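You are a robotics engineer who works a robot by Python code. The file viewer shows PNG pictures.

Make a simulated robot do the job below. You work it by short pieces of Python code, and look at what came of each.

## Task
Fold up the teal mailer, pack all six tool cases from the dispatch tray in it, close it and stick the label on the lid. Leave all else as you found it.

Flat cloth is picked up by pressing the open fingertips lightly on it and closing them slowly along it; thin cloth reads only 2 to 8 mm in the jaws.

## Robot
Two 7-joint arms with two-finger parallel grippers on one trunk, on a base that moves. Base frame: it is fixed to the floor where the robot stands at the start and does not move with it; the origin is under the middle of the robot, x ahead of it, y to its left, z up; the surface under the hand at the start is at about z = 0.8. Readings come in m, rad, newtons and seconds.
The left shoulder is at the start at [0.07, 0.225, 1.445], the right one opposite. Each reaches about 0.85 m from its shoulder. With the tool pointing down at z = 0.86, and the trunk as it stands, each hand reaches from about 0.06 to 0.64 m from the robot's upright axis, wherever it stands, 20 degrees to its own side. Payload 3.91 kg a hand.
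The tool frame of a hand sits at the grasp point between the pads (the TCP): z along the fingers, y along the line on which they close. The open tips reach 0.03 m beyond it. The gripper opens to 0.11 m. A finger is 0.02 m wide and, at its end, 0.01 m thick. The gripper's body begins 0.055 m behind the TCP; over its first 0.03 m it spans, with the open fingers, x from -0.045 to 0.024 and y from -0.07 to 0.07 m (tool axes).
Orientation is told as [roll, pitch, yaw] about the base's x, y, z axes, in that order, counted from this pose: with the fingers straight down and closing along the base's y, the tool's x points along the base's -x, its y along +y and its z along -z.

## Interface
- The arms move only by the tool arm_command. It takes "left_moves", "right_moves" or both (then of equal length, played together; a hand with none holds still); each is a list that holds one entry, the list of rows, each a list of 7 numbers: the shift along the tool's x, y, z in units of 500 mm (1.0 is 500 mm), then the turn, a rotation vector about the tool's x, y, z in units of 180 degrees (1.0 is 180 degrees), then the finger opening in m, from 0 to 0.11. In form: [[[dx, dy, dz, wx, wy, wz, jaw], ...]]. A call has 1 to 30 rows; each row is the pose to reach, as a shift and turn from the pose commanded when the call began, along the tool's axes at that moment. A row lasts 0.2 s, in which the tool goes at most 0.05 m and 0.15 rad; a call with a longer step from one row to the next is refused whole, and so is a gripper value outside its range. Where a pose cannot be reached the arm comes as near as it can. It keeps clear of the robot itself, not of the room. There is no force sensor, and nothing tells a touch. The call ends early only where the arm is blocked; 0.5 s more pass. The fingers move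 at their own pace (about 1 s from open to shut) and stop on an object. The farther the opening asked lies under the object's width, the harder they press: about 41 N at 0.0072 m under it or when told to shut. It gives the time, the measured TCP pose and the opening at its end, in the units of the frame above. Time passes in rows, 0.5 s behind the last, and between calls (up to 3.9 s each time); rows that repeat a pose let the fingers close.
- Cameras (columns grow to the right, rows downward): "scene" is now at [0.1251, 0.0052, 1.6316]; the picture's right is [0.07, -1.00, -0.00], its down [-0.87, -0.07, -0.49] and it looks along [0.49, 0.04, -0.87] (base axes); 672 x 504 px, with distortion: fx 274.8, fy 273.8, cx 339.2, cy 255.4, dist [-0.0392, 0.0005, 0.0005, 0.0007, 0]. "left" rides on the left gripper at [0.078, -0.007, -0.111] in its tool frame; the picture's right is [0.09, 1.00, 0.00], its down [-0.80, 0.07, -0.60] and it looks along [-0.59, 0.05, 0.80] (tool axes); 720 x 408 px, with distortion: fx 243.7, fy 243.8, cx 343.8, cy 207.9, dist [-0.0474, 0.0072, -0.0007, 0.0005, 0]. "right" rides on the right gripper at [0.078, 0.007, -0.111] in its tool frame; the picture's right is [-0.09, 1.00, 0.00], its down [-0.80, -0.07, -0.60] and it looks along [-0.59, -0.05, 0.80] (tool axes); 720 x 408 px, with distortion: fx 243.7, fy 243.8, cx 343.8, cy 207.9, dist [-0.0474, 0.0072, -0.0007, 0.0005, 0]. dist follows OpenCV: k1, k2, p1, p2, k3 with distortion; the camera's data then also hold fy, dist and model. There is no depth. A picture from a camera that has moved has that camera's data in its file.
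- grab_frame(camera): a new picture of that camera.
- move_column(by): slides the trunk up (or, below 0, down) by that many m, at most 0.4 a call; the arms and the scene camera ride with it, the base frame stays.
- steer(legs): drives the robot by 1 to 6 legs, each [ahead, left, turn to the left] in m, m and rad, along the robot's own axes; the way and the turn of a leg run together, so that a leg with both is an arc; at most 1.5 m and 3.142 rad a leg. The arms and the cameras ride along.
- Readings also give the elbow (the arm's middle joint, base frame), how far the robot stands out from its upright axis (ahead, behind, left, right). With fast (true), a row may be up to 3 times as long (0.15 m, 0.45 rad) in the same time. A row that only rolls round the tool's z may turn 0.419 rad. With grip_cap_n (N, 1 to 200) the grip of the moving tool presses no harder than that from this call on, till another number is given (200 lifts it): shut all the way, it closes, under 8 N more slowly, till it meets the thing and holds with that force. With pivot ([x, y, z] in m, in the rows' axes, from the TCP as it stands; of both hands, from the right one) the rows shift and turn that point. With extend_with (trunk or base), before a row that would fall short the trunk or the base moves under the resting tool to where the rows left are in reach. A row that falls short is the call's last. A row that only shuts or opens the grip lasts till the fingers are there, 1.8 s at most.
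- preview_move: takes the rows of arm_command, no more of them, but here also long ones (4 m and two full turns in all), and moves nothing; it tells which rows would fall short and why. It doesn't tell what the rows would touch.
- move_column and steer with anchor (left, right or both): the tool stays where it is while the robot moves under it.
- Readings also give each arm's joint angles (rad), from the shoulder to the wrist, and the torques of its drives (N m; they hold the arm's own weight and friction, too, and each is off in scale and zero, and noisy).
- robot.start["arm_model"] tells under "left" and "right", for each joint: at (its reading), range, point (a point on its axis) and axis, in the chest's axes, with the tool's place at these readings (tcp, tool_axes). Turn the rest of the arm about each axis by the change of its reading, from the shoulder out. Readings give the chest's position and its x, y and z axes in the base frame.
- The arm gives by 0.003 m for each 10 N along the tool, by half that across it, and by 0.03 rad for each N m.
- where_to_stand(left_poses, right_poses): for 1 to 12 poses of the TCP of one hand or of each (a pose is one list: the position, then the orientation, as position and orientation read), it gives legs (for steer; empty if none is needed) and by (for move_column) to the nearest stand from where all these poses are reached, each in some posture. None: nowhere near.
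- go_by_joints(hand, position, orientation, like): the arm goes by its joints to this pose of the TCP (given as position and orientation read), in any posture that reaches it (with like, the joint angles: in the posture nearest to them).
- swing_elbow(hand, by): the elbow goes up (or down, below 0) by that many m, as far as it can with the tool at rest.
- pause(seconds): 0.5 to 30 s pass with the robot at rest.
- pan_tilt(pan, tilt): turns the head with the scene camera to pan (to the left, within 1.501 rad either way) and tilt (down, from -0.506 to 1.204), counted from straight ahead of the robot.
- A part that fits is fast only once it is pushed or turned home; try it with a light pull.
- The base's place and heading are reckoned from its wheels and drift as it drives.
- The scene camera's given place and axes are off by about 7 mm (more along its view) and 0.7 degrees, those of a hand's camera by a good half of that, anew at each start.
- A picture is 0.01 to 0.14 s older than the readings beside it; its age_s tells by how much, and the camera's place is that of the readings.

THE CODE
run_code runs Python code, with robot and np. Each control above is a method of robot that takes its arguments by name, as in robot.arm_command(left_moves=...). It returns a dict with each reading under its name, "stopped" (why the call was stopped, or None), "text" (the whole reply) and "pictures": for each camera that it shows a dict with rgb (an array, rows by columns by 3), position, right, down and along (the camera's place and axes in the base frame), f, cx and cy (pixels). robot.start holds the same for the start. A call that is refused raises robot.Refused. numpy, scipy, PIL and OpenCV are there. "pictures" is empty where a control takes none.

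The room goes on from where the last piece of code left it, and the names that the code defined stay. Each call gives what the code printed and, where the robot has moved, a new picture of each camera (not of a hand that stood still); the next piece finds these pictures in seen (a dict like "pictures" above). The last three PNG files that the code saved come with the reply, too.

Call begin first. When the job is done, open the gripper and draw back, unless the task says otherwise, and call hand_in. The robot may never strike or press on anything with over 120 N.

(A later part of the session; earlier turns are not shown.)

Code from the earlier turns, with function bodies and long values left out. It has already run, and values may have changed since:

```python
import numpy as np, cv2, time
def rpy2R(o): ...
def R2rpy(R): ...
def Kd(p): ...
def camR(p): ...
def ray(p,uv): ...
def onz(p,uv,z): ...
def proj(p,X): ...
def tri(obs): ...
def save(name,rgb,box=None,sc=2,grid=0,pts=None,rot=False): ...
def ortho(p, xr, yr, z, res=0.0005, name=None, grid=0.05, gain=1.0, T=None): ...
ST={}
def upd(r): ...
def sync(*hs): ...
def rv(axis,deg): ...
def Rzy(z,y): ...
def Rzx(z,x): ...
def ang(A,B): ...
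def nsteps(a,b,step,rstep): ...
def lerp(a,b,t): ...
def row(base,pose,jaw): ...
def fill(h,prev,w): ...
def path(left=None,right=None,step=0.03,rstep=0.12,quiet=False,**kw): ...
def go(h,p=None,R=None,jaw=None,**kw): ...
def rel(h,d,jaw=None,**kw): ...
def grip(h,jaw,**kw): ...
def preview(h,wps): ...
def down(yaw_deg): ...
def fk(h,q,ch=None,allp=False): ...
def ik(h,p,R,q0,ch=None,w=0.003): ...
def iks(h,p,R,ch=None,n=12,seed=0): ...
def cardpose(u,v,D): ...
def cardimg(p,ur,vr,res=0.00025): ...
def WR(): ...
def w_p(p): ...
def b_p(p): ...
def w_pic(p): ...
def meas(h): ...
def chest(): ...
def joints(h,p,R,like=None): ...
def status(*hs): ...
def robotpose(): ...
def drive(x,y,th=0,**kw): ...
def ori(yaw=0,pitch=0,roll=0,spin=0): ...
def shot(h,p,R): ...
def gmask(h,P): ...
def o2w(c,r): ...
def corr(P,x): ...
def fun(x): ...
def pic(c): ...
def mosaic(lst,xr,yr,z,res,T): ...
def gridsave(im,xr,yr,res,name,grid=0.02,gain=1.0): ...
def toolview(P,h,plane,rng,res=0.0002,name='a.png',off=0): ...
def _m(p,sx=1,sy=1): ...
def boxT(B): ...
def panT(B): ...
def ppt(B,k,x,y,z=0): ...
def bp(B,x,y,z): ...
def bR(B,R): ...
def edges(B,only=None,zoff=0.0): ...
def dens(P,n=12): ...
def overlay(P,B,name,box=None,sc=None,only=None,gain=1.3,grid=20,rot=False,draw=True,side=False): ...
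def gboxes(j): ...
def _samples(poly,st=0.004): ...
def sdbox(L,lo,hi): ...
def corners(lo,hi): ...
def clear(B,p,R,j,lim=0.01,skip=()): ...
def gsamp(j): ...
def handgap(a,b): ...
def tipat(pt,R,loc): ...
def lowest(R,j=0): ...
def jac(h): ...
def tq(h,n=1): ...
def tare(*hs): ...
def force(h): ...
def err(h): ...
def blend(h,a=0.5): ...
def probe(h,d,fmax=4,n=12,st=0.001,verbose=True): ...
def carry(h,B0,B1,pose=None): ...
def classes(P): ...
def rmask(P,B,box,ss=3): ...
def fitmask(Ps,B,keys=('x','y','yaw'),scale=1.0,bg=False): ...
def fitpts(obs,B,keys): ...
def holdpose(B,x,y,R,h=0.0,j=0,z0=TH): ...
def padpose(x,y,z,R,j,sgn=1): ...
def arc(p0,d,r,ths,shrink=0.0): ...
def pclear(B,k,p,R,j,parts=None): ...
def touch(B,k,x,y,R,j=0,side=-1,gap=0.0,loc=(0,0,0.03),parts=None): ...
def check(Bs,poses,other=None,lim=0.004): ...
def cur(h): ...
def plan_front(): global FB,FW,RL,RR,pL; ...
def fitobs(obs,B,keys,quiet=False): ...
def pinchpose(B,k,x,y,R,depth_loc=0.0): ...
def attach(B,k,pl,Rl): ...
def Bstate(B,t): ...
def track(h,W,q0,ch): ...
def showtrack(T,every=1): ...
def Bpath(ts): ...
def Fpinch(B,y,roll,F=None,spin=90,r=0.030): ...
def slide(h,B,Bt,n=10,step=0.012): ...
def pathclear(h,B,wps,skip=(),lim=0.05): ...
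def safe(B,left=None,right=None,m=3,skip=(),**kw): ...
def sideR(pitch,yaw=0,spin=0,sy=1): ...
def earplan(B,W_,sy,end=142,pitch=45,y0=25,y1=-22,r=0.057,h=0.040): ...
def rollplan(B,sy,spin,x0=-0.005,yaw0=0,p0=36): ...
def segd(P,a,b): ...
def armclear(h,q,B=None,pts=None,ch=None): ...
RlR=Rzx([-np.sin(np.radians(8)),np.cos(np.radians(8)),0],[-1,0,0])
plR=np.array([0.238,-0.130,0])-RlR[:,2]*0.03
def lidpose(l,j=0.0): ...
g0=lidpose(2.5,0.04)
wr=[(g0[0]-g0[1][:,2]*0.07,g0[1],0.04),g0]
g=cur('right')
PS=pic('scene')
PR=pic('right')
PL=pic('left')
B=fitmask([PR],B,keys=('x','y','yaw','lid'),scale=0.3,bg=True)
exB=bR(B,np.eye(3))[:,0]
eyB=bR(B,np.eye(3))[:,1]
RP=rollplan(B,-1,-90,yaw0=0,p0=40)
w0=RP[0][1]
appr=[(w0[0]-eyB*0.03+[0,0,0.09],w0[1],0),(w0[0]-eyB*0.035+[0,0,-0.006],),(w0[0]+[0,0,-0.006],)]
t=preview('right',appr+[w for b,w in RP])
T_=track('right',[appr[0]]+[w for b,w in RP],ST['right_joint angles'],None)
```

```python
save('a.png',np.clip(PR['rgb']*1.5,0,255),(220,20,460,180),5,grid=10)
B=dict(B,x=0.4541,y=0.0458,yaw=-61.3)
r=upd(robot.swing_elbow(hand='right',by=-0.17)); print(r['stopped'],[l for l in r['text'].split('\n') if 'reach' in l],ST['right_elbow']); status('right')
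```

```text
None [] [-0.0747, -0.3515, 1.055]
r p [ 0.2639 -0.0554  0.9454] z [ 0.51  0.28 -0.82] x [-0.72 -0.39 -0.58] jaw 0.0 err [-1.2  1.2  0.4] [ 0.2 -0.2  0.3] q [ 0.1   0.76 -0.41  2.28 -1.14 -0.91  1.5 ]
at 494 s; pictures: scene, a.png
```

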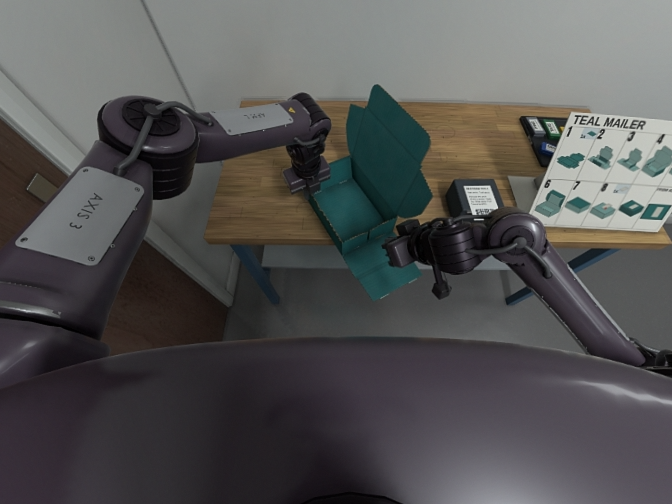

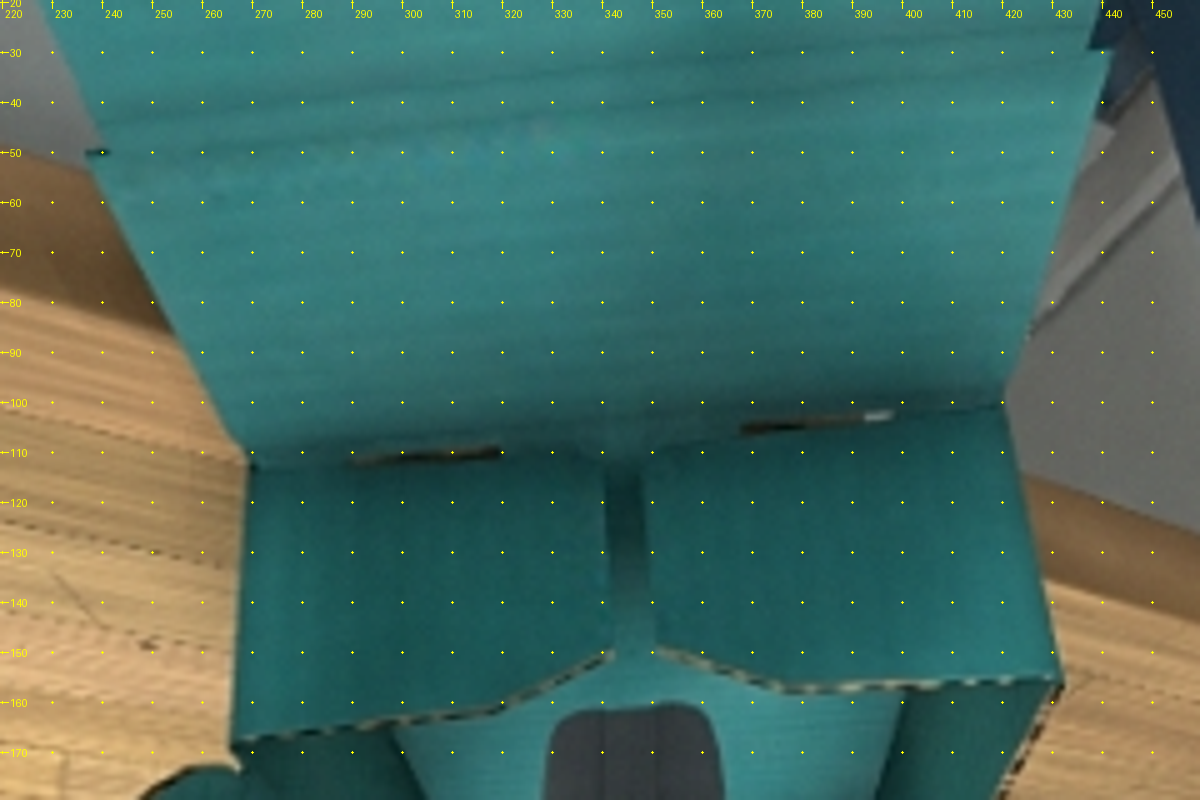

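```python
obs=[(PR,'base',(27,-121),(319.5,109.5)),(PR,'base',(-27,-121),(367.5,105)),(PR,'base',(-60,-121),(398,102)),(PR,'F',(-152,-123),(431,155.5)),(PR,'B',(151.5,-123),(267,168.5))]
B=fitobs(obs,B,['x','y','yaw','F','B'])
exB=bR(B,np.eye(3))[:,0]; eyB=bR(B,np.eye(3))[:,1]
RP=rollplan(B,-1,-90,yaw0=0,p0=40); w0=RP[0][1]
appr=[(w0[0]-eyB*0.03+[0,0,0.09],w0[1],0),(w0[0]-eyB*0.035+[0,0,-0.006],),(w0[0]+[0,0,-0.006],)]
print(pathclear('right',B,appr)); t=preview('right',appr+[w for b,w in RP]); print(t)
T_=track('right',[appr[0]]+[w for b,w in RP],ST['right_joint angles'],None); showtrack(T_,3); print([armclear('right',t[0],B) for t in T_[::3]])
```

```text
fit {'x': 0.4551, 'y': 0.0482, 'yaw': -60.9686, 'F': 88.4437, 'B': 89.4846} [ 0.1  0.2  0.3  0.  -0.3  0.3 -0.1 -0.6 -0.  -0.3]
[(99, '', ''), (18.2, 'IR', 'tip+'), (3.9, 'IR', 'fin+')]
every row is in reach
   [-0.8   0.31  0.09  2.37 -0.6  -0.74  1.93] 0.0 0.15 [-0.27 -0.25  1.06]
   [-0.64  0.27 -0.01  2.25 -0.54 -0.8   1.86] 0.0 0.26 [-0.23 -0.24  1.03]
   [-0.34  0.1   0.02  2.25 -0.96 -1.11  2.14] 0.0 0.26 [-0.16 -0.19  0.99]
   [-0.21  0.09 -0.05  2.15 -0.91 -1.15  2.13] 0.0 0.36 [-0.12 -0.18  0.98]
   [-0.02 -0.01 -0.09  1.96 -0.94 -1.32  2.13] 0.0 0.39 [-0.06 -0.15  0.98]
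   [ 0.1  -0.06 -0.12  1.78 -0.92 -1.42  2.12] 0.0 0.35 [-0.03 -0.14  0.98]
   [ 0.23 -0.19 -0.06  1.57 -0.9  -1.7   2.05] 0.0 0.21 [ 0.01 -0.1   0.99]
   [ 0.3  -0.22 -0.05  1.43 -0.86 -1.83  2.02] 0.0 0.17 [ 0.03 -0.09  1.  ]
[221, 184, 150, 123, 87, 57, 32, 25]
at 494 s; pictures: scene
```

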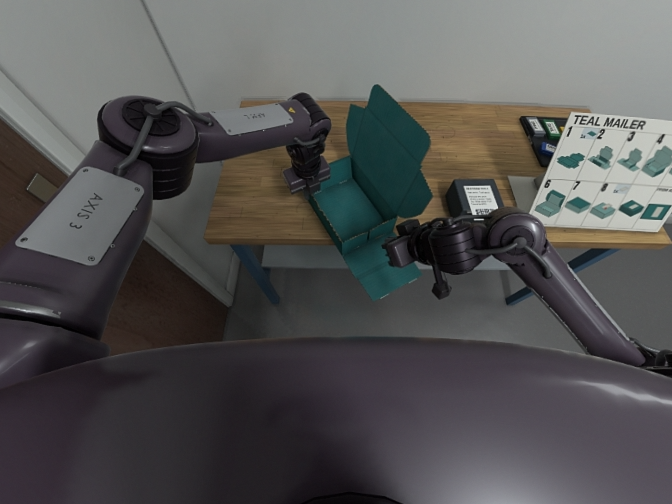

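```python
assert safe(B,right=appr); blend('right'); tare('right')
assert path(right=[w for b,w in RP[:7]],step=0.012)
for i in range(7,15):
    assert path(right=[RP[i][1]],step=0.006,quiet=True); print(RP[i][0]['SR'],RP[i][0]['spR']*2,force('right').round(1),err('right').round(1),ST['right_grip_width'])
status()
PR=pic('right');PS=pic('scene');overlay(PR,RP[14][0],'a.png',box=(100,0,620,260));overlay(PS,RP[14][0],'b.png')
```

```text
r p [ 0.2032 -0.0882  0.785 ] z [ 0.56  0.31 -0.77] x [-0.49  0.87  0.  ] jaw 0.0 err [ 0.5 -2.  -1.8] [-0.   0.3  0.1] q [-0.61  0.48 -0.21  2.03 -0.26 -0.58  1.84]
r p [ 0.2759 -0.0449  0.9324] z [ 0.54  0.3  -0.79] x [-0.49  0.87 -0.  ] jaw 0.0 err [-0.5  0.3 -0.9] [-0.2 -0.   0.1] q [-0.2   0.32 -0.11  2.23 -1.02 -1.07  2.45]
65 30.0 [-7.  -2.3  0.4] [-1.7  1.8  0.9] 0.03
75 30.0 [-7.  -1.8  0.8] [-0.4  1.8  0.4] 0.062
85 30.0 [-7.8 -3.9 -0.4] [-2.3  1.6 -2.4] 0.0619
90 36.0 [-12.3  -5.3   0.5] [-1.7 -0.4  0.1] 0.0616
90 50.0 [-9.4 -4.9  1.1] [-2.2  1.   1.7] 0.0614
90 65.0 [-9.4 -3.7  2.2] [-0.8  1.3  2.2] 0.062
90 78.0 [-9.8 -2.5  0.6] [-0.3  0.8  2.3] 0.0618
90 90.0 [-11.6  -5.8  -1.1] [-1.7  1.1 -0.9] 0.0601
l p [0.4787 0.1536 0.8615] z [ 0.16  0.06 -0.99] x [0.86 0.47 0.17] jaw 0.0025 err [1.9 3.1 0.5] [-0.2  0.2  0.2] q [ 1.48  0.04 -2.1   0.81 -1.05  0.12 -0.19]
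r p [ 0.3513 -0.0016  0.893 ] z [ 0.37  0.2  -0.91] x [-0.49  0.87 -0.  ] jaw 0.0601 err [-1.7  1.1 -0.9] [-0.2  0.1  0. ] q [ 0.17  0.02 -0.16  1.75 -1.21 -1.37  2.47]
at 511 s; pictures: scene, right, a.png, b.png
```

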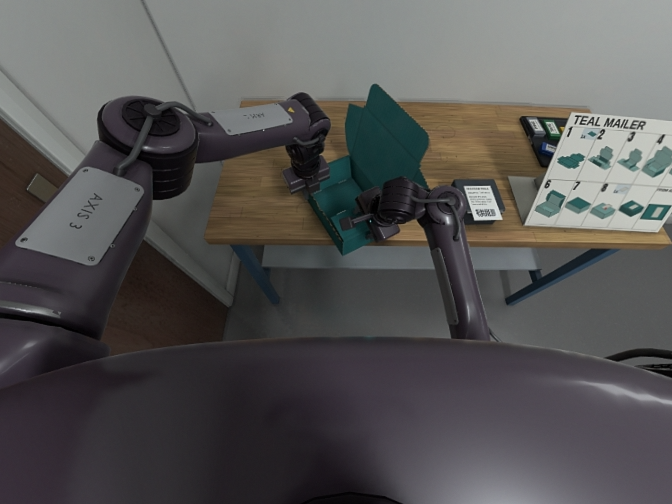

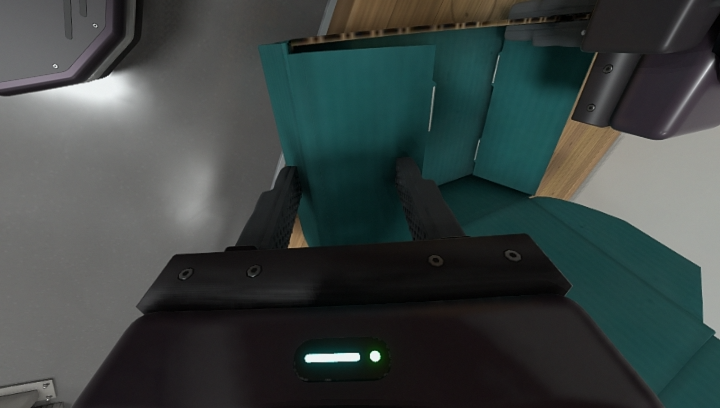

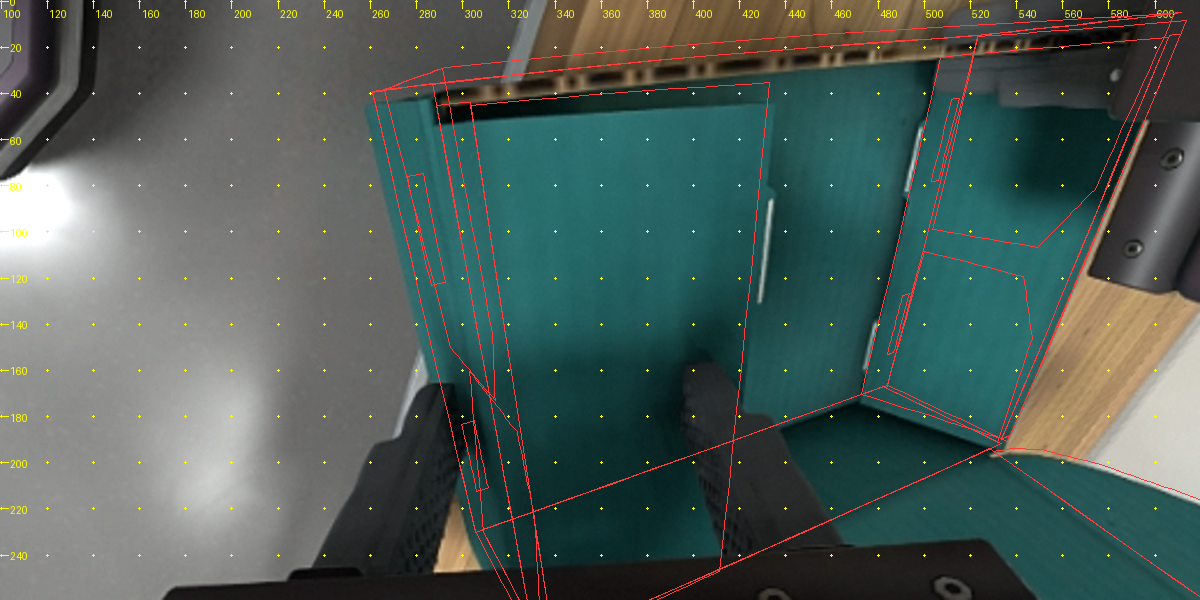

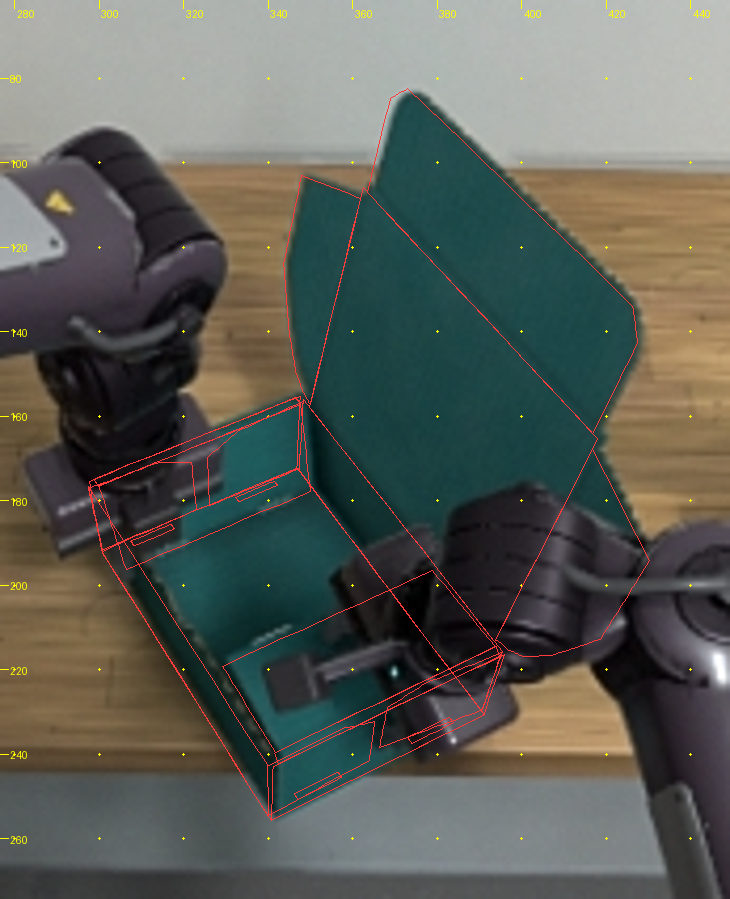

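```python
import inspect
status()
print(B)
for i,(s,(p,R,j)) in enumerate(RP): print(i,s,np.round(p,4),j)
Ps=pic('scene');Pr=pic('right');Pl=pic('left')
save('a.png',Ps);save('b.png',Pr);save('c.png',Pl)
```

```text
l p [0.4787 0.1536 0.8615] z [ 0.16  0.06 -0.99] x [0.86 0.47 0.17] jaw 0.0025 err [1.9 3.1 0.5] [-0.2  0.2  0.2] q [ 1.48  0.04 -2.1   0.81 -1.05  0.12 -0.19]
r p [ 0.3513 -0.0016  0.893 ] z [ 0.37  0.2  -0.91] x [-0.49  0.87 -0.  ] jaw 0.0601 err [-1.7  1.1 -0.9] [-0.2  0.1  0. ] q [ 0.17  0.02 -0.16  1.75 -1.21 -1.37  2.47]
{'x': 0.4551, 'y': 0.0482, 'yaw': -60.9686, 'F': 88.4437, 'B': 89.4846, 'lid': -9.8463, 'eBL': 90, 'eFL': 90, 'SL': 90, 'spL': 90, 'IL': 70, 'eBR': 96, 'eFR': 92}
0 {'x': 0.4551, 'y': 0.0482, 'yaw': -60.9686, 'F': 88.4437, 'B': 89.4846, 'lid': -9.8463, 'eBL': 90, 'eFL': 90, 'SL': 90, 'spL': 90, 'IL': 70, 'eBR': 96, 'eFR': 92, 'SR': 0, 'spR': 0.0, 'IR': 0.0} [ 0.2027 -0.0862  0.7928] 0
1 {'x': 0.4551, 'y': 0.0482, 'yaw': -60.9686, 'F': 88.4437, 'B': 89.4846, 'lid': -9.8463, 'eBL': 90, 'eFL': 90, 'SL': 90, 'spL': 90, 'IL': 70, 'eBR': 96, 'eFR': 92, 'SR': 8, 'spR': 4.0, 'IR': 4.0} [ 0.2025 -0.0863  0.8336] 0
2 {'x': 0.4551, 'y': 0.0482, 'yaw': -60.9686, 'F': 88.4437, 'B': 89.4846, 'lid': -9.8463, 'eBL': 90, 'eFL': 90, 'SL': 90, 'spL': 90, 'IL': 70, 'eBR': 96, 'eFR': 92, 'SR': 16, 'spR': 8.0, 'IR': 8.0} [ 0.21   -0.0821  0.8643] 0
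3 {'x': 0.4551, 'y': 0.0482, 'yaw': -60.9686, 'F': 88.4437, 'B': 89.4846, 'lid': -9.8463, 'eBL': 90, 'eFL': 90, 'SL': 90, 'spL': 90, 'IL': 70, 'eBR': 96, 'eFR': 92, 'SR': 25, 'spR': 12.0, 'IR': 12.0} [ 0.225  -0.0738  0.8925] 0
4 {'x': 0.4551, 'y': 0.0482, 'yaw': -60.9686, 'F': 88.4437, 'B': 89.4846, 'lid': -9.8463, 'eBL': 90, 'eFL': 90, 'SL': 90, 'spL': 90, 'IL': 70, 'eBR': 96, 'eFR': 92, 'SR': 35, 'spR': 14.0, 'IR': 14.0} [ 0.2429 -0.0639  0.9078] 0
5 {'x': 0.4551, 'y': 0.0482, 'yaw': -60.9686, 'F': 88.4437, 'B': 89.4846, 'lid': -9.8463, 'eBL': 90, 'eFL': 90, 'SL': 90, 'spL': 90, 'IL': 70, 'eBR': 96, 'eFR': 92, 'SR': 45, 'spR': 15.0, 'IR': 15.0} [ 0.2597 -0.0545  0.923 ] 0
6 {'x': 0.4551, 'y': 0.0482, 'yaw': -60.9686, 'F': 88.4437, 'B': 89.4846, 'lid': -9.8463, 'eBL': 90, 'eFL': 90, 'SL': 90, 'spL': 90, 'IL': 70, 'eBR': 96, 'eFR': 92, 'SR': 55, 'spR': 15.0, 'IR': 15.0} [ 0.2764 -0.0452  0.9333] 0
7 {'x': 0.4551, 'y': 0.0482, 'yaw': -60.9686, 'F': 88.4437, 'B': 89.4846, 'lid': -9.8463, 'eBL': 90, 'eFL': 90, 'SL': 90, 'spL': 90, 'IL': 70, 'eBR': 96, 'eFR': 92, 'SR': 65, 'spR': 15.0, 'IR': 15.0} [ 0.2841 -0.041   0.9309] 0.03
8 {'x': 0.4551, 'y': 0.0482, 'yaw': -60.9686, 'F': 88.4437, 'B': 89.4846, 'lid': -9.8463, 'eBL': 90, 'eFL': 90, 'SL': 90, 'spL': 90, 'IL': 70, 'eBR': 96, 'eFR': 92, 'SR': 75, 'spR': 15.0, 'IR': 15.0} [ 0.2919 -0.0367  0.9242] 0.062
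9 {'x': 0.4551, 'y': 0.0482, 'yaw': -60.9686, 'F': 88.4437, 'B': 89.4846, 'lid': -9.8463, 'eBL': 90, 'eFL': 90, 'SL': 90, 'spL': 90, 'IL': 70, 'eBR': 96, 'eFR': 92, 'SR': 85, 'spR': 15.0, 'IR': 15.0} [ 0.3108 -0.0262  0.9253] 0.062
10 {'x': 0.4551, 'y': 0.0482, 'yaw': -60.9686, 'F': 88.4437, 'B': 89.4846, 'lid': -9.8463, 'eBL': 90, 'eFL': 90, 'SL': 90, 'spL': 90, 'IL': 70, 'eBR': 96, 'eFR': 92, 'SR': 90, 'spR': 18.0, 'IR': 18.0} [ 0.3244 -0.0186  0.9225] 0.062
11 {'x': 0.4551, 'y': 0.0482, 'yaw': -60.9686, 'F': 88.4437, 'B': 89.4846, 'lid': -9.8463, 'eBL': 90, 'eFL': 90, 'SL': 90, 'spL': 90, 'IL': 70, 'eBR': 96, 'eFR': 92, 'SR': 90, 'spR': 25.0, 'IR': 25.0} [ 0.3314 -0.0147  0.9144] 0.062
12 {'x': 0.4551, 'y': 0.0482, 'yaw': -60.9686, 'F': 88.4437, 'B': 89.4846, 'lid': -9.8463, 'eBL': 90, 'eFL': 90, 'SL': 90, 'spL': 90, 'IL': 70, 'eBR': 96, 'eFR': 92, 'SR': 90, 'spR': 32.5, 'IR': 32.5} [ 0.338  -0.0111  0.9064] 0.062
13 {'x': 0.4551, 'y': 0.0482, 'yaw': -60.9686, 'F': 88.4437, 'B': 89.4846, 'lid': -9.8463, 'eBL': 90, 'eFL': 90, 'SL': 90, 'spL': 90, 'IL': 70, 'eBR': 96, 'eFR': 92, 'SR': 90, 'spR': 39.0, 'IR': 39.0} [ 0.3459 -0.0067  0.9006] 0.062
14 {'x': 0.4551, 'y': 0.0482, 'yaw': -60.9686, 'F': 88.4437, 'B': 89.4846, 'lid': -9.8463, 'eBL': 90, 'eFL': 90, 'SL': 90, 'spL': 90, 'IL': 70, 'eBR': 96, 'eFR': 92, 'SR': 90, 'spR': 45.0, 'IR': 45.0} [ 0.353  -0.0027  0.8939] 0.0601
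15 {'x': 0.4551, 'y': 0.0482, 'yaw': -60.9686, 'F': 88.4437, 'B': 89.4846, 'lid': -9.8463, 'eBL': 90, 'eFL': 90, 'SL': 90, 'spL': 90, 'IL': 70, 'eBR': 96, 'eFR': 92, 'SR': 90, 'spR': 51.0, 'IR': 51.0} [ 0.3551 -0.0016  0.8874] 0.0577
16 {'x': 0.4551, 'y': 0.0482, 'yaw': -60.9686, 'F': 88.4437, 'B': 89.4846, 'lid': -9.8463, 'eBL': 90, 'eFL': 90, 'SL': 90, 'spL': 90, 'IL': 70, 'eBR': 96, 'eFR': 92, 'SR': 90, 'spR': 57.0, 'IR': 57.0} [ 0.3562 -0.001   0.8811] 0.0537
17 {'x': 0.4551, 'y': 0.0482, 'yaw': -60.9686, 'F': 88.4437, 'B': 89.4846, 'lid': -9.8463, 'eBL': 90, 'eFL': 90, 'SL': 90, 'spL': 90, 'IL': 70, 'eBR': 96, 'eFR': 92, 'SR': 90, 'spR': 63.0, 'IR': 63.0} [ 0.3566 -0.0008  0.8751] 0.0484
18 {'x': 0.4551, 'y': 0.0482, 'yaw': -60.9686, 'F': 88.4437, 'B': 89.4846, 'lid': -9.8463, 'eBL': 90, 'eFL': 90, 'SL': 90, 'spL': 90, 'IL': 70, 'eBR': 96, 'eFR': 92, 'SR': 90, 'spR': 69.0, 'IR': 69.0} [ 0.3562 -0.001   0.8697] 0.0418
19 {'x': 0.4551, 'y': 0.0482, 'yaw': -60.9686, 'F': 88.4437, 'B': 89.4846, 'lid': -9.8463, 'eBL': 90, 'eFL': 90, 'SL': 90, 'spL': 90, 'IL': 70, 'eBR': 96, 'eFR': 92, 'SR': 90, 'spR': 75.0, 'IR': 75.0} [ 0.3552 -0.0015  0.8649] 0.0341
20 {'x': 0.4551, 'y': 0.0482, 'yaw': -60.9686, 'F': 88.4437, 'B': 89.4846, 'lid': -9.8463, 'eBL': 90, 'eFL': 90, 'SL': 90, 'spL': 90, 'IL': 70, 'eBR': 96, 'eFR': 92, 'SR': 90, 'spR': 80.0, 'IR': 80.0} [ 0.3521 -0.0033  0.8606] 0.0269
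21 {'x': 0.4551, 'y': 0.0482, 'yaw': -60.9686, 'F': 88.4437, 'B': 89.4846, 'lid': -9.8463, 'eBL': 90, 'eFL': 90, 'SL': 90, 'spL': 90, 'IL': 70, 'eBR': 96, 'eFR': 92, 'SR': 90, 'spR': 85.0, 'IR': 85.0} [ 0.3486 -0.0052  0.8586] 0.0189
22 {'x': 0.4551, 'y': 0.0482, 'yaw': -60.9686, 'F': 88.4437, 'B': 89.4846, 'lid': -9.8463, 'eBL': 90, 'eFL': 90, 'SL': 90, 'spL': 90, 'IL': 70, 'eBR': 96, 'eFR': 92, 'SR': 90, 'spR': 90.0, 'IR': 90.0} [ 0.3451 -0.0071  0.857 ] 0.011
at 511 s; pictures: a.png, b.png, c.png
```

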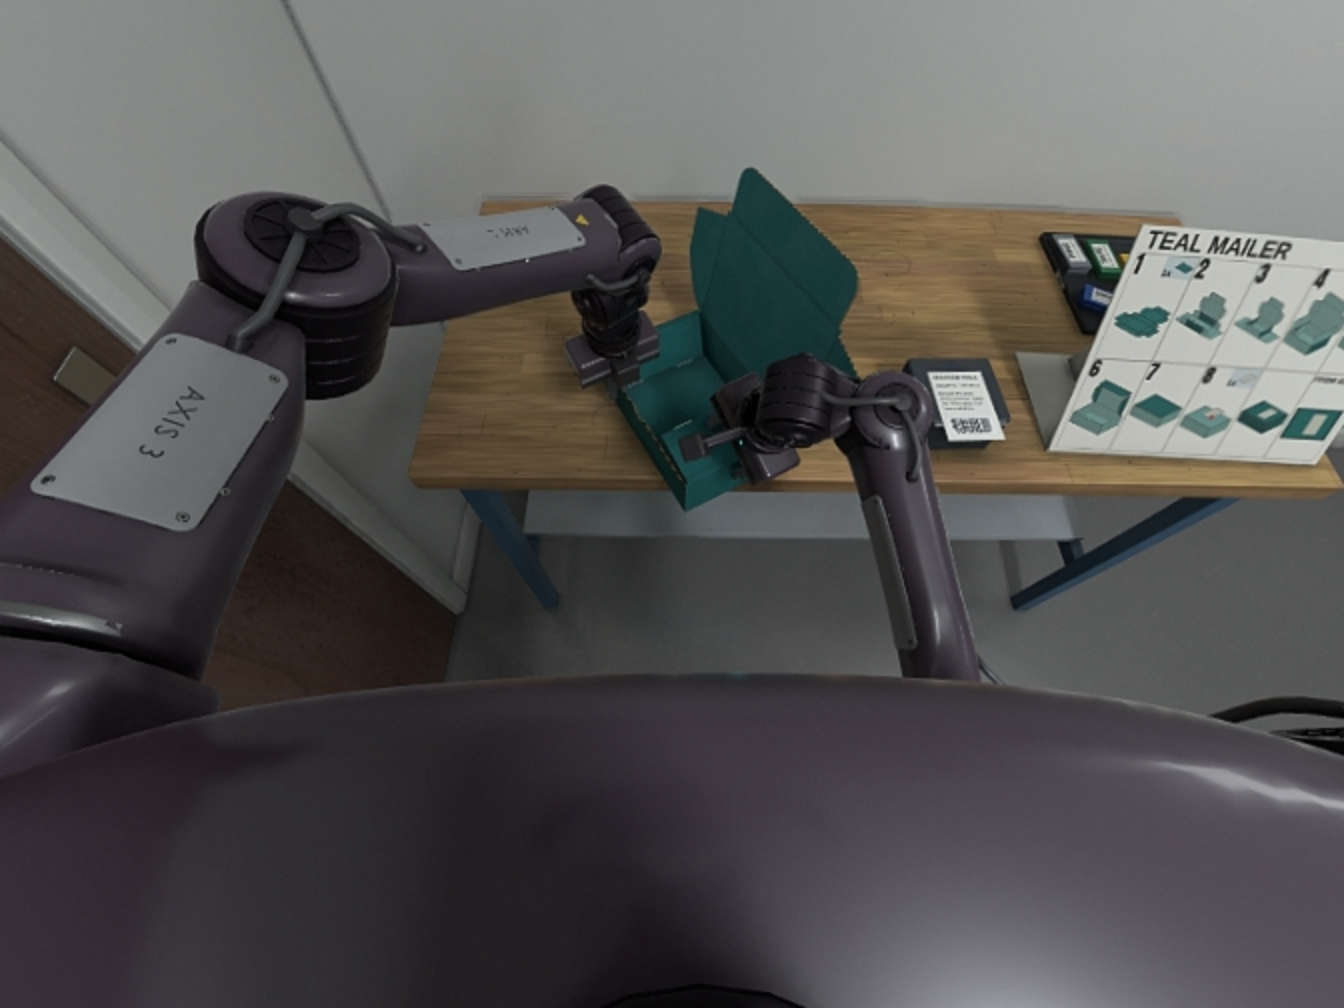

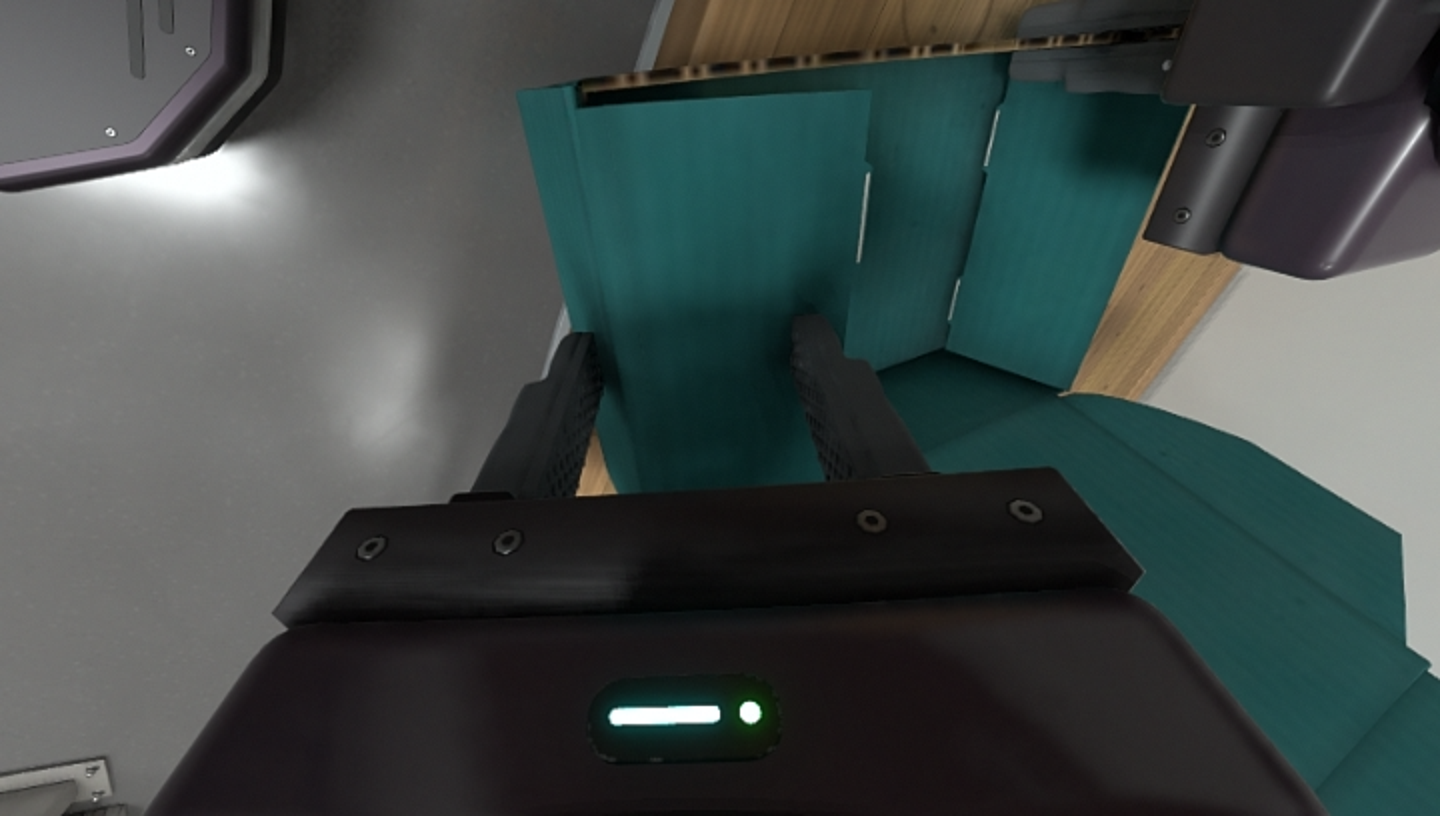

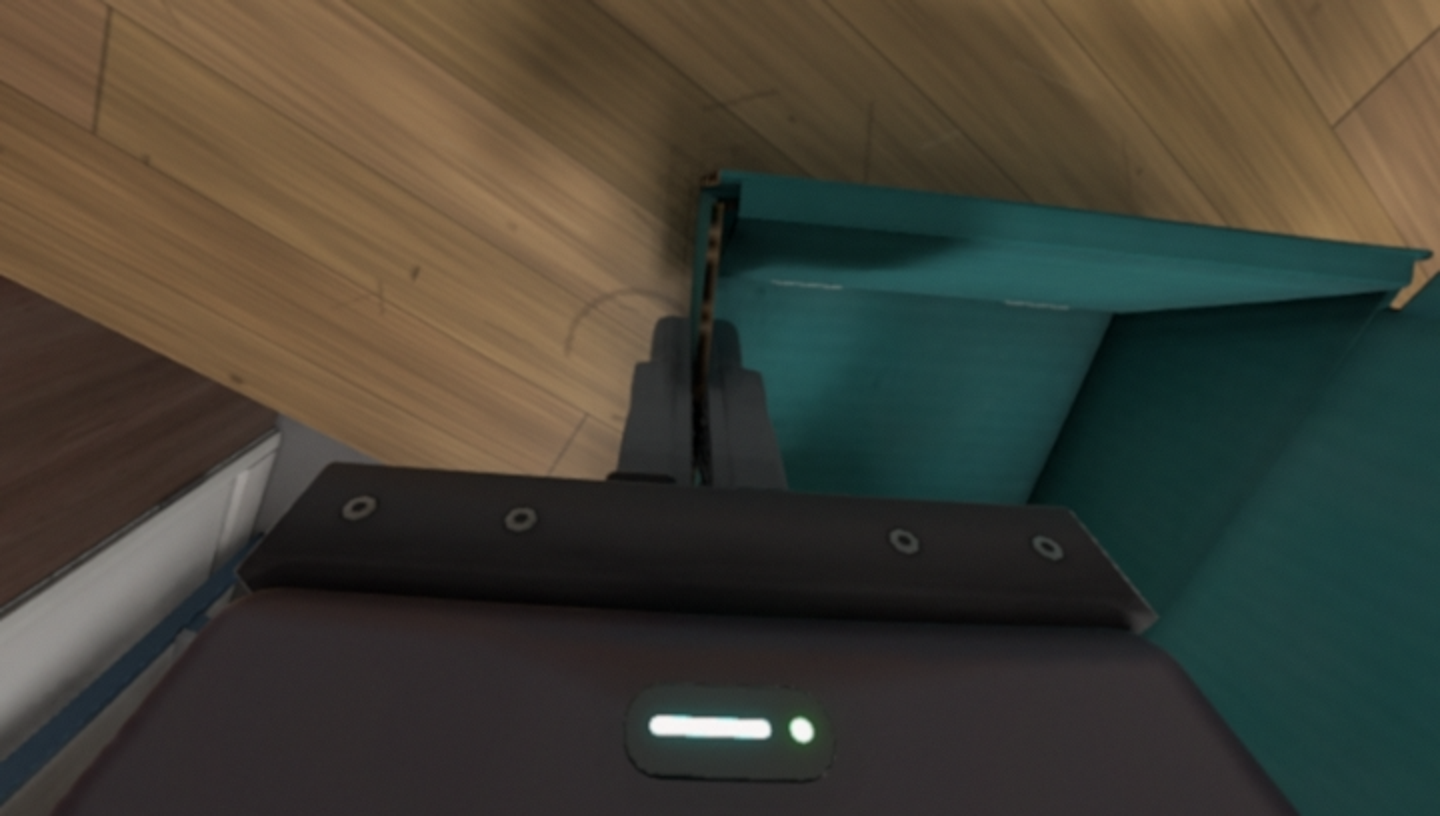

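```python
for i in range(15,20):
    p,R,j=RP[i][1]
    if i==15: j=0.060
    ok=path(right=[(p,R,j)],step=0.006,rstep=0.06,quiet=True)
    print(i,ok); status()
    if not ok: break
Pr=pic('right');Pl=pic('left');Ps=pic('scene')
save('b.png',Pr,box=(160,0,620,260),sc=3);save('a.png',Ps,box=(270,80,470,280),sc=5)
```

```text
15 True
l p [0.4783 0.1532 0.8614] z [ 0.16  0.07 -0.99] x [0.86 0.48 0.17] jaw 0.0025 err [1.5 2.7 0.4] [-0.2  0.2  0.3] q [ 1.48  0.04 -2.1   0.81 -1.05  0.12 -0.19]
r p [ 0.3544 -0.0011  0.8903] z [ 0.3   0.16 -0.94] x [-0.48  0.87 -0.  ] jaw 0.0602 err [-0.7  0.5  2.9] [-0.2  0.  -0.1] q [ 0.19 -0.12 -0.06  1.68 -1.24 -1.53  2.38]
16 True
l p [0.4779 0.1529 0.8607] z [ 0.16  0.07 -0.99] x [0.86 0.47 0.17] jaw 0.0025 err [ 1.1  2.4 -0.3] [-0.1  0.1  0.1] q [ 1.48  0.03 -2.1   0.81 -1.05  0.12 -0.19]
r p [ 0.3542 -0.      0.883 ] z [ 0.23  0.12 -0.97] x [-0.49  0.87 -0.  ] jaw 0.0543 err [-2.1  0.9  1.9] [-0.2  0.   0.1] q [ 0.15 -0.16 -0.1   1.69 -0.82 -1.62  1.98]
17 True
l p [0.4779 0.1531 0.8608] z [ 0.16  0.07 -0.99] x [0.86 0.48 0.17] jaw 0.0025 err [ 1.1  2.6 -0.2] [-0.1  0.1  0.2] q [ 1.48  0.03 -2.1   0.81 -1.05  0.12 -0.19]
r p [ 0.3552 -0.0002  0.8766] z [ 0.15  0.08 -0.99] x [-0.49  0.87 -0.01] jaw 0.0483 err [-1.4  0.5  1.5] [-0.4 -0.   0.1] q [ 0.17 -0.14 -0.16  1.64 -0.56 -1.69  1.8 ]
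18 True
l p [0.4781 0.1532 0.8609] z [ 0.16  0.07 -0.99] x [0.86 0.47 0.17] jaw 0.0025 err [ 1.3  2.7 -0.1] [-0.2  0.1  0.2] q [ 1.48  0.03 -2.1   0.81 -1.05  0.11 -0.19]
r p [0.3548 0.0008 0.8713] z [ 0.07  0.04 -1.  ] x [-0.48  0.87 -0.  ] jaw 0.0419 err [-1.4  1.8  1.6] [-0.4  0.1 -0.1] q [ 0.22 -0.16 -0.17  1.57 -0.55 -1.76  1.8 ]
19 True
l p [0.4784 0.1541 0.8599] z [ 0.16  0.07 -0.98] x [0.86 0.48 0.17] jaw 0.0025 err [ 1.6  3.5 -1.1] [0.  0.1 0.3] q [ 1.48  0.03 -2.1   0.81 -1.05  0.12 -0.19]
r p [0.354  0.0009 0.8667] z [-0.   -0.01 -1.  ] x [-0.49  0.87 -0.  ] jaw 0.0332 err [-1.2  2.4  1.8] [-0.4  0.1  0.1] q [ 0.26 -0.13 -0.24  1.52 -0.3  -1.81  1.63]
at 517 s; pictures: scene, right, b.png, a.png
```

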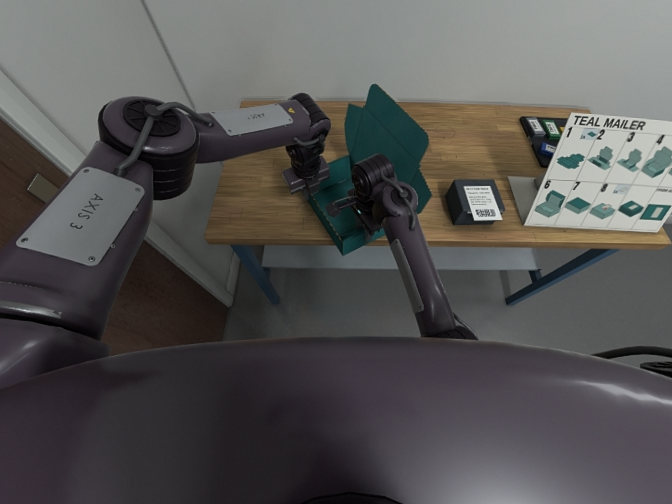

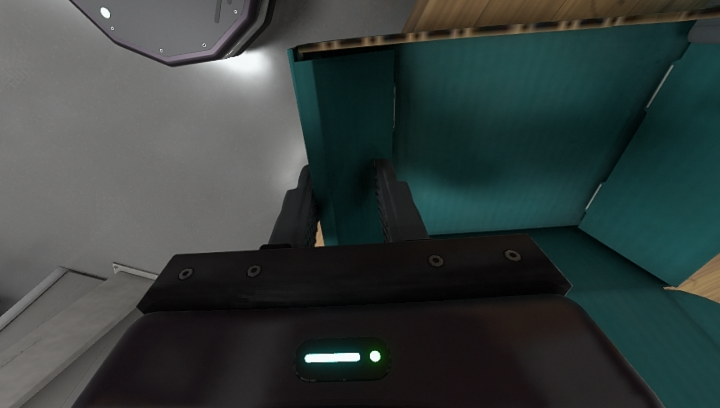

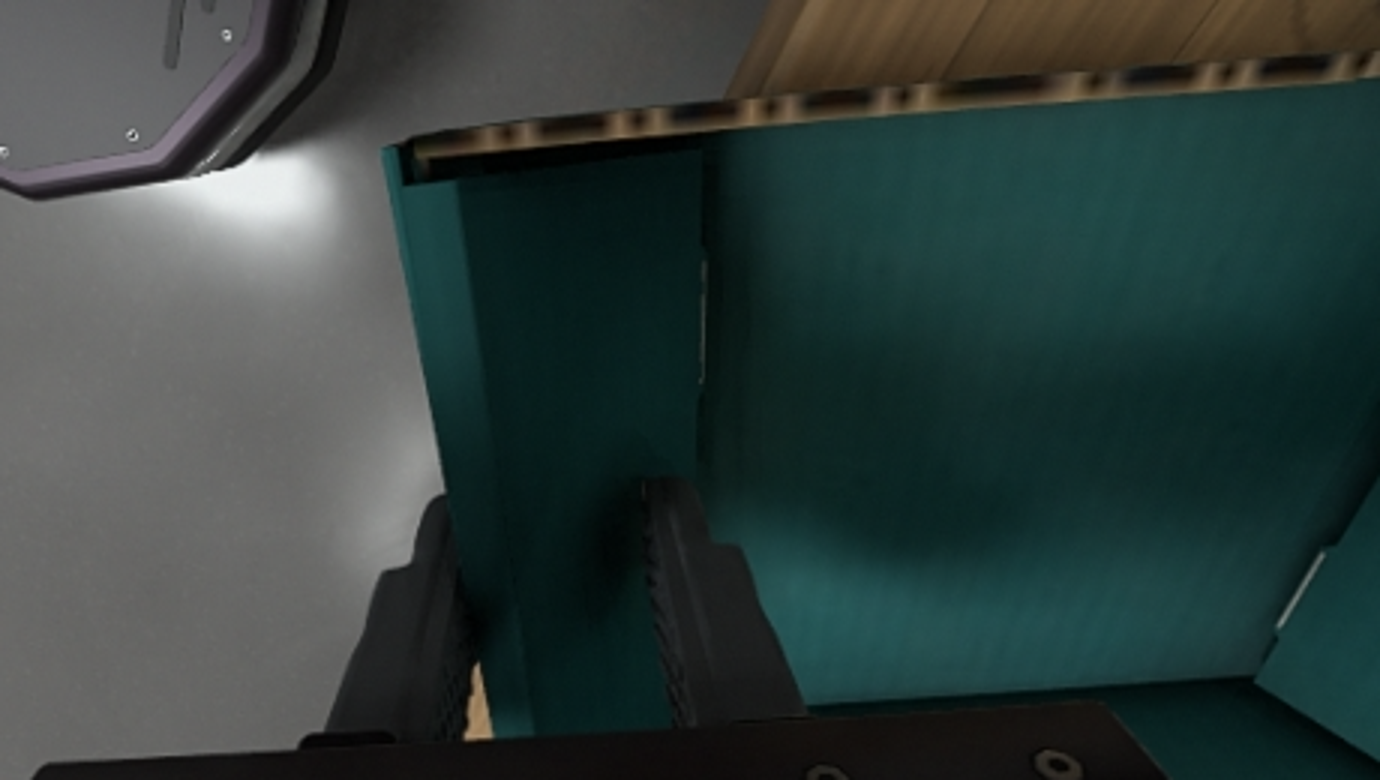

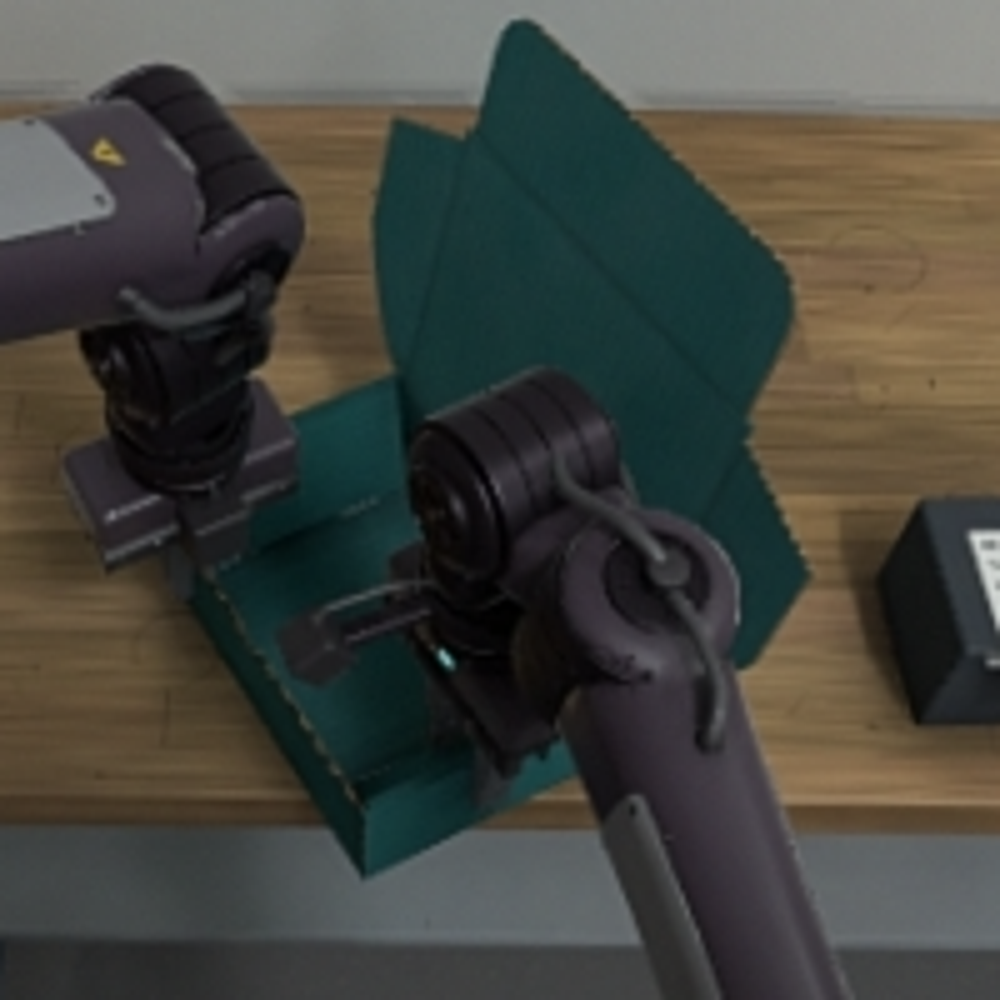

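```python
for i in (20,21):
    p,R,j=RP[i][1]
    p=p.copy(); p[2]=max(p[2],0.8625)
    print(np.round(R,2))
    ok=path(right=[(p,R,j)],step=0.006,rstep=0.06,quiet=True)
    print(i,ok); status()
    if not ok: break
Pr=pic('right');Pl=pic('left');Ps=pic('scene')
save('b.png',Pr,box=(160,0,620,260),sc=3);save('a.png',Ps,box=(270,80,470,280),sc=5)
```

```text
[[-0.49  0.87  0.  ]
 [ 0.87  0.49  0.  ]
 [ 0.    0.   -1.  ]]
20 True
l p [0.4781 0.1535 0.8598] z [ 0.16  0.07 -0.99] x [0.86 0.48 0.17] jaw 0.0025 err [ 1.3  3.  -1.2] [-0.1  0.1  0.3] q [ 1.48  0.03 -2.1   0.81 -1.05  0.12 -0.19]
r p [ 0.3508 -0.0005  0.8631] z [-0. -0. -1.] x [-0.49  0.87 -0.  ] jaw 0.0284 err [-1.3  2.8  0.6] [-0.2  0.1  0.1] q [ 0.24 -0.13 -0.24  1.53 -0.3  -1.8   1.63]
[[-0.49  0.87  0.  ]
 [ 0.87  0.49  0.  ]
 [ 0.    0.   -1.  ]]
21 True
l p [0.4776 0.1533 0.8602] z [ 0.16  0.07 -0.99] x [0.86 0.48 0.17] jaw 0.0025 err [ 0.8  2.8 -0.8] [-0.1  0.2  0.2] q [ 1.48  0.03 -2.1   0.81 -1.05  0.12 -0.19]
r p [ 0.3463 -0.002   0.864 ] z [ 0. -0. -1.] x [-0.48  0.87 -0.  ] jaw 0.0222 err [-2.3  3.2  1.5] [-0.1 -0.3 -0.1] q [ 0.23 -0.13 -0.24  1.55 -0.31 -1.8   1.63]
at 520 s; pictures: scene, right, b.png, a.png
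```

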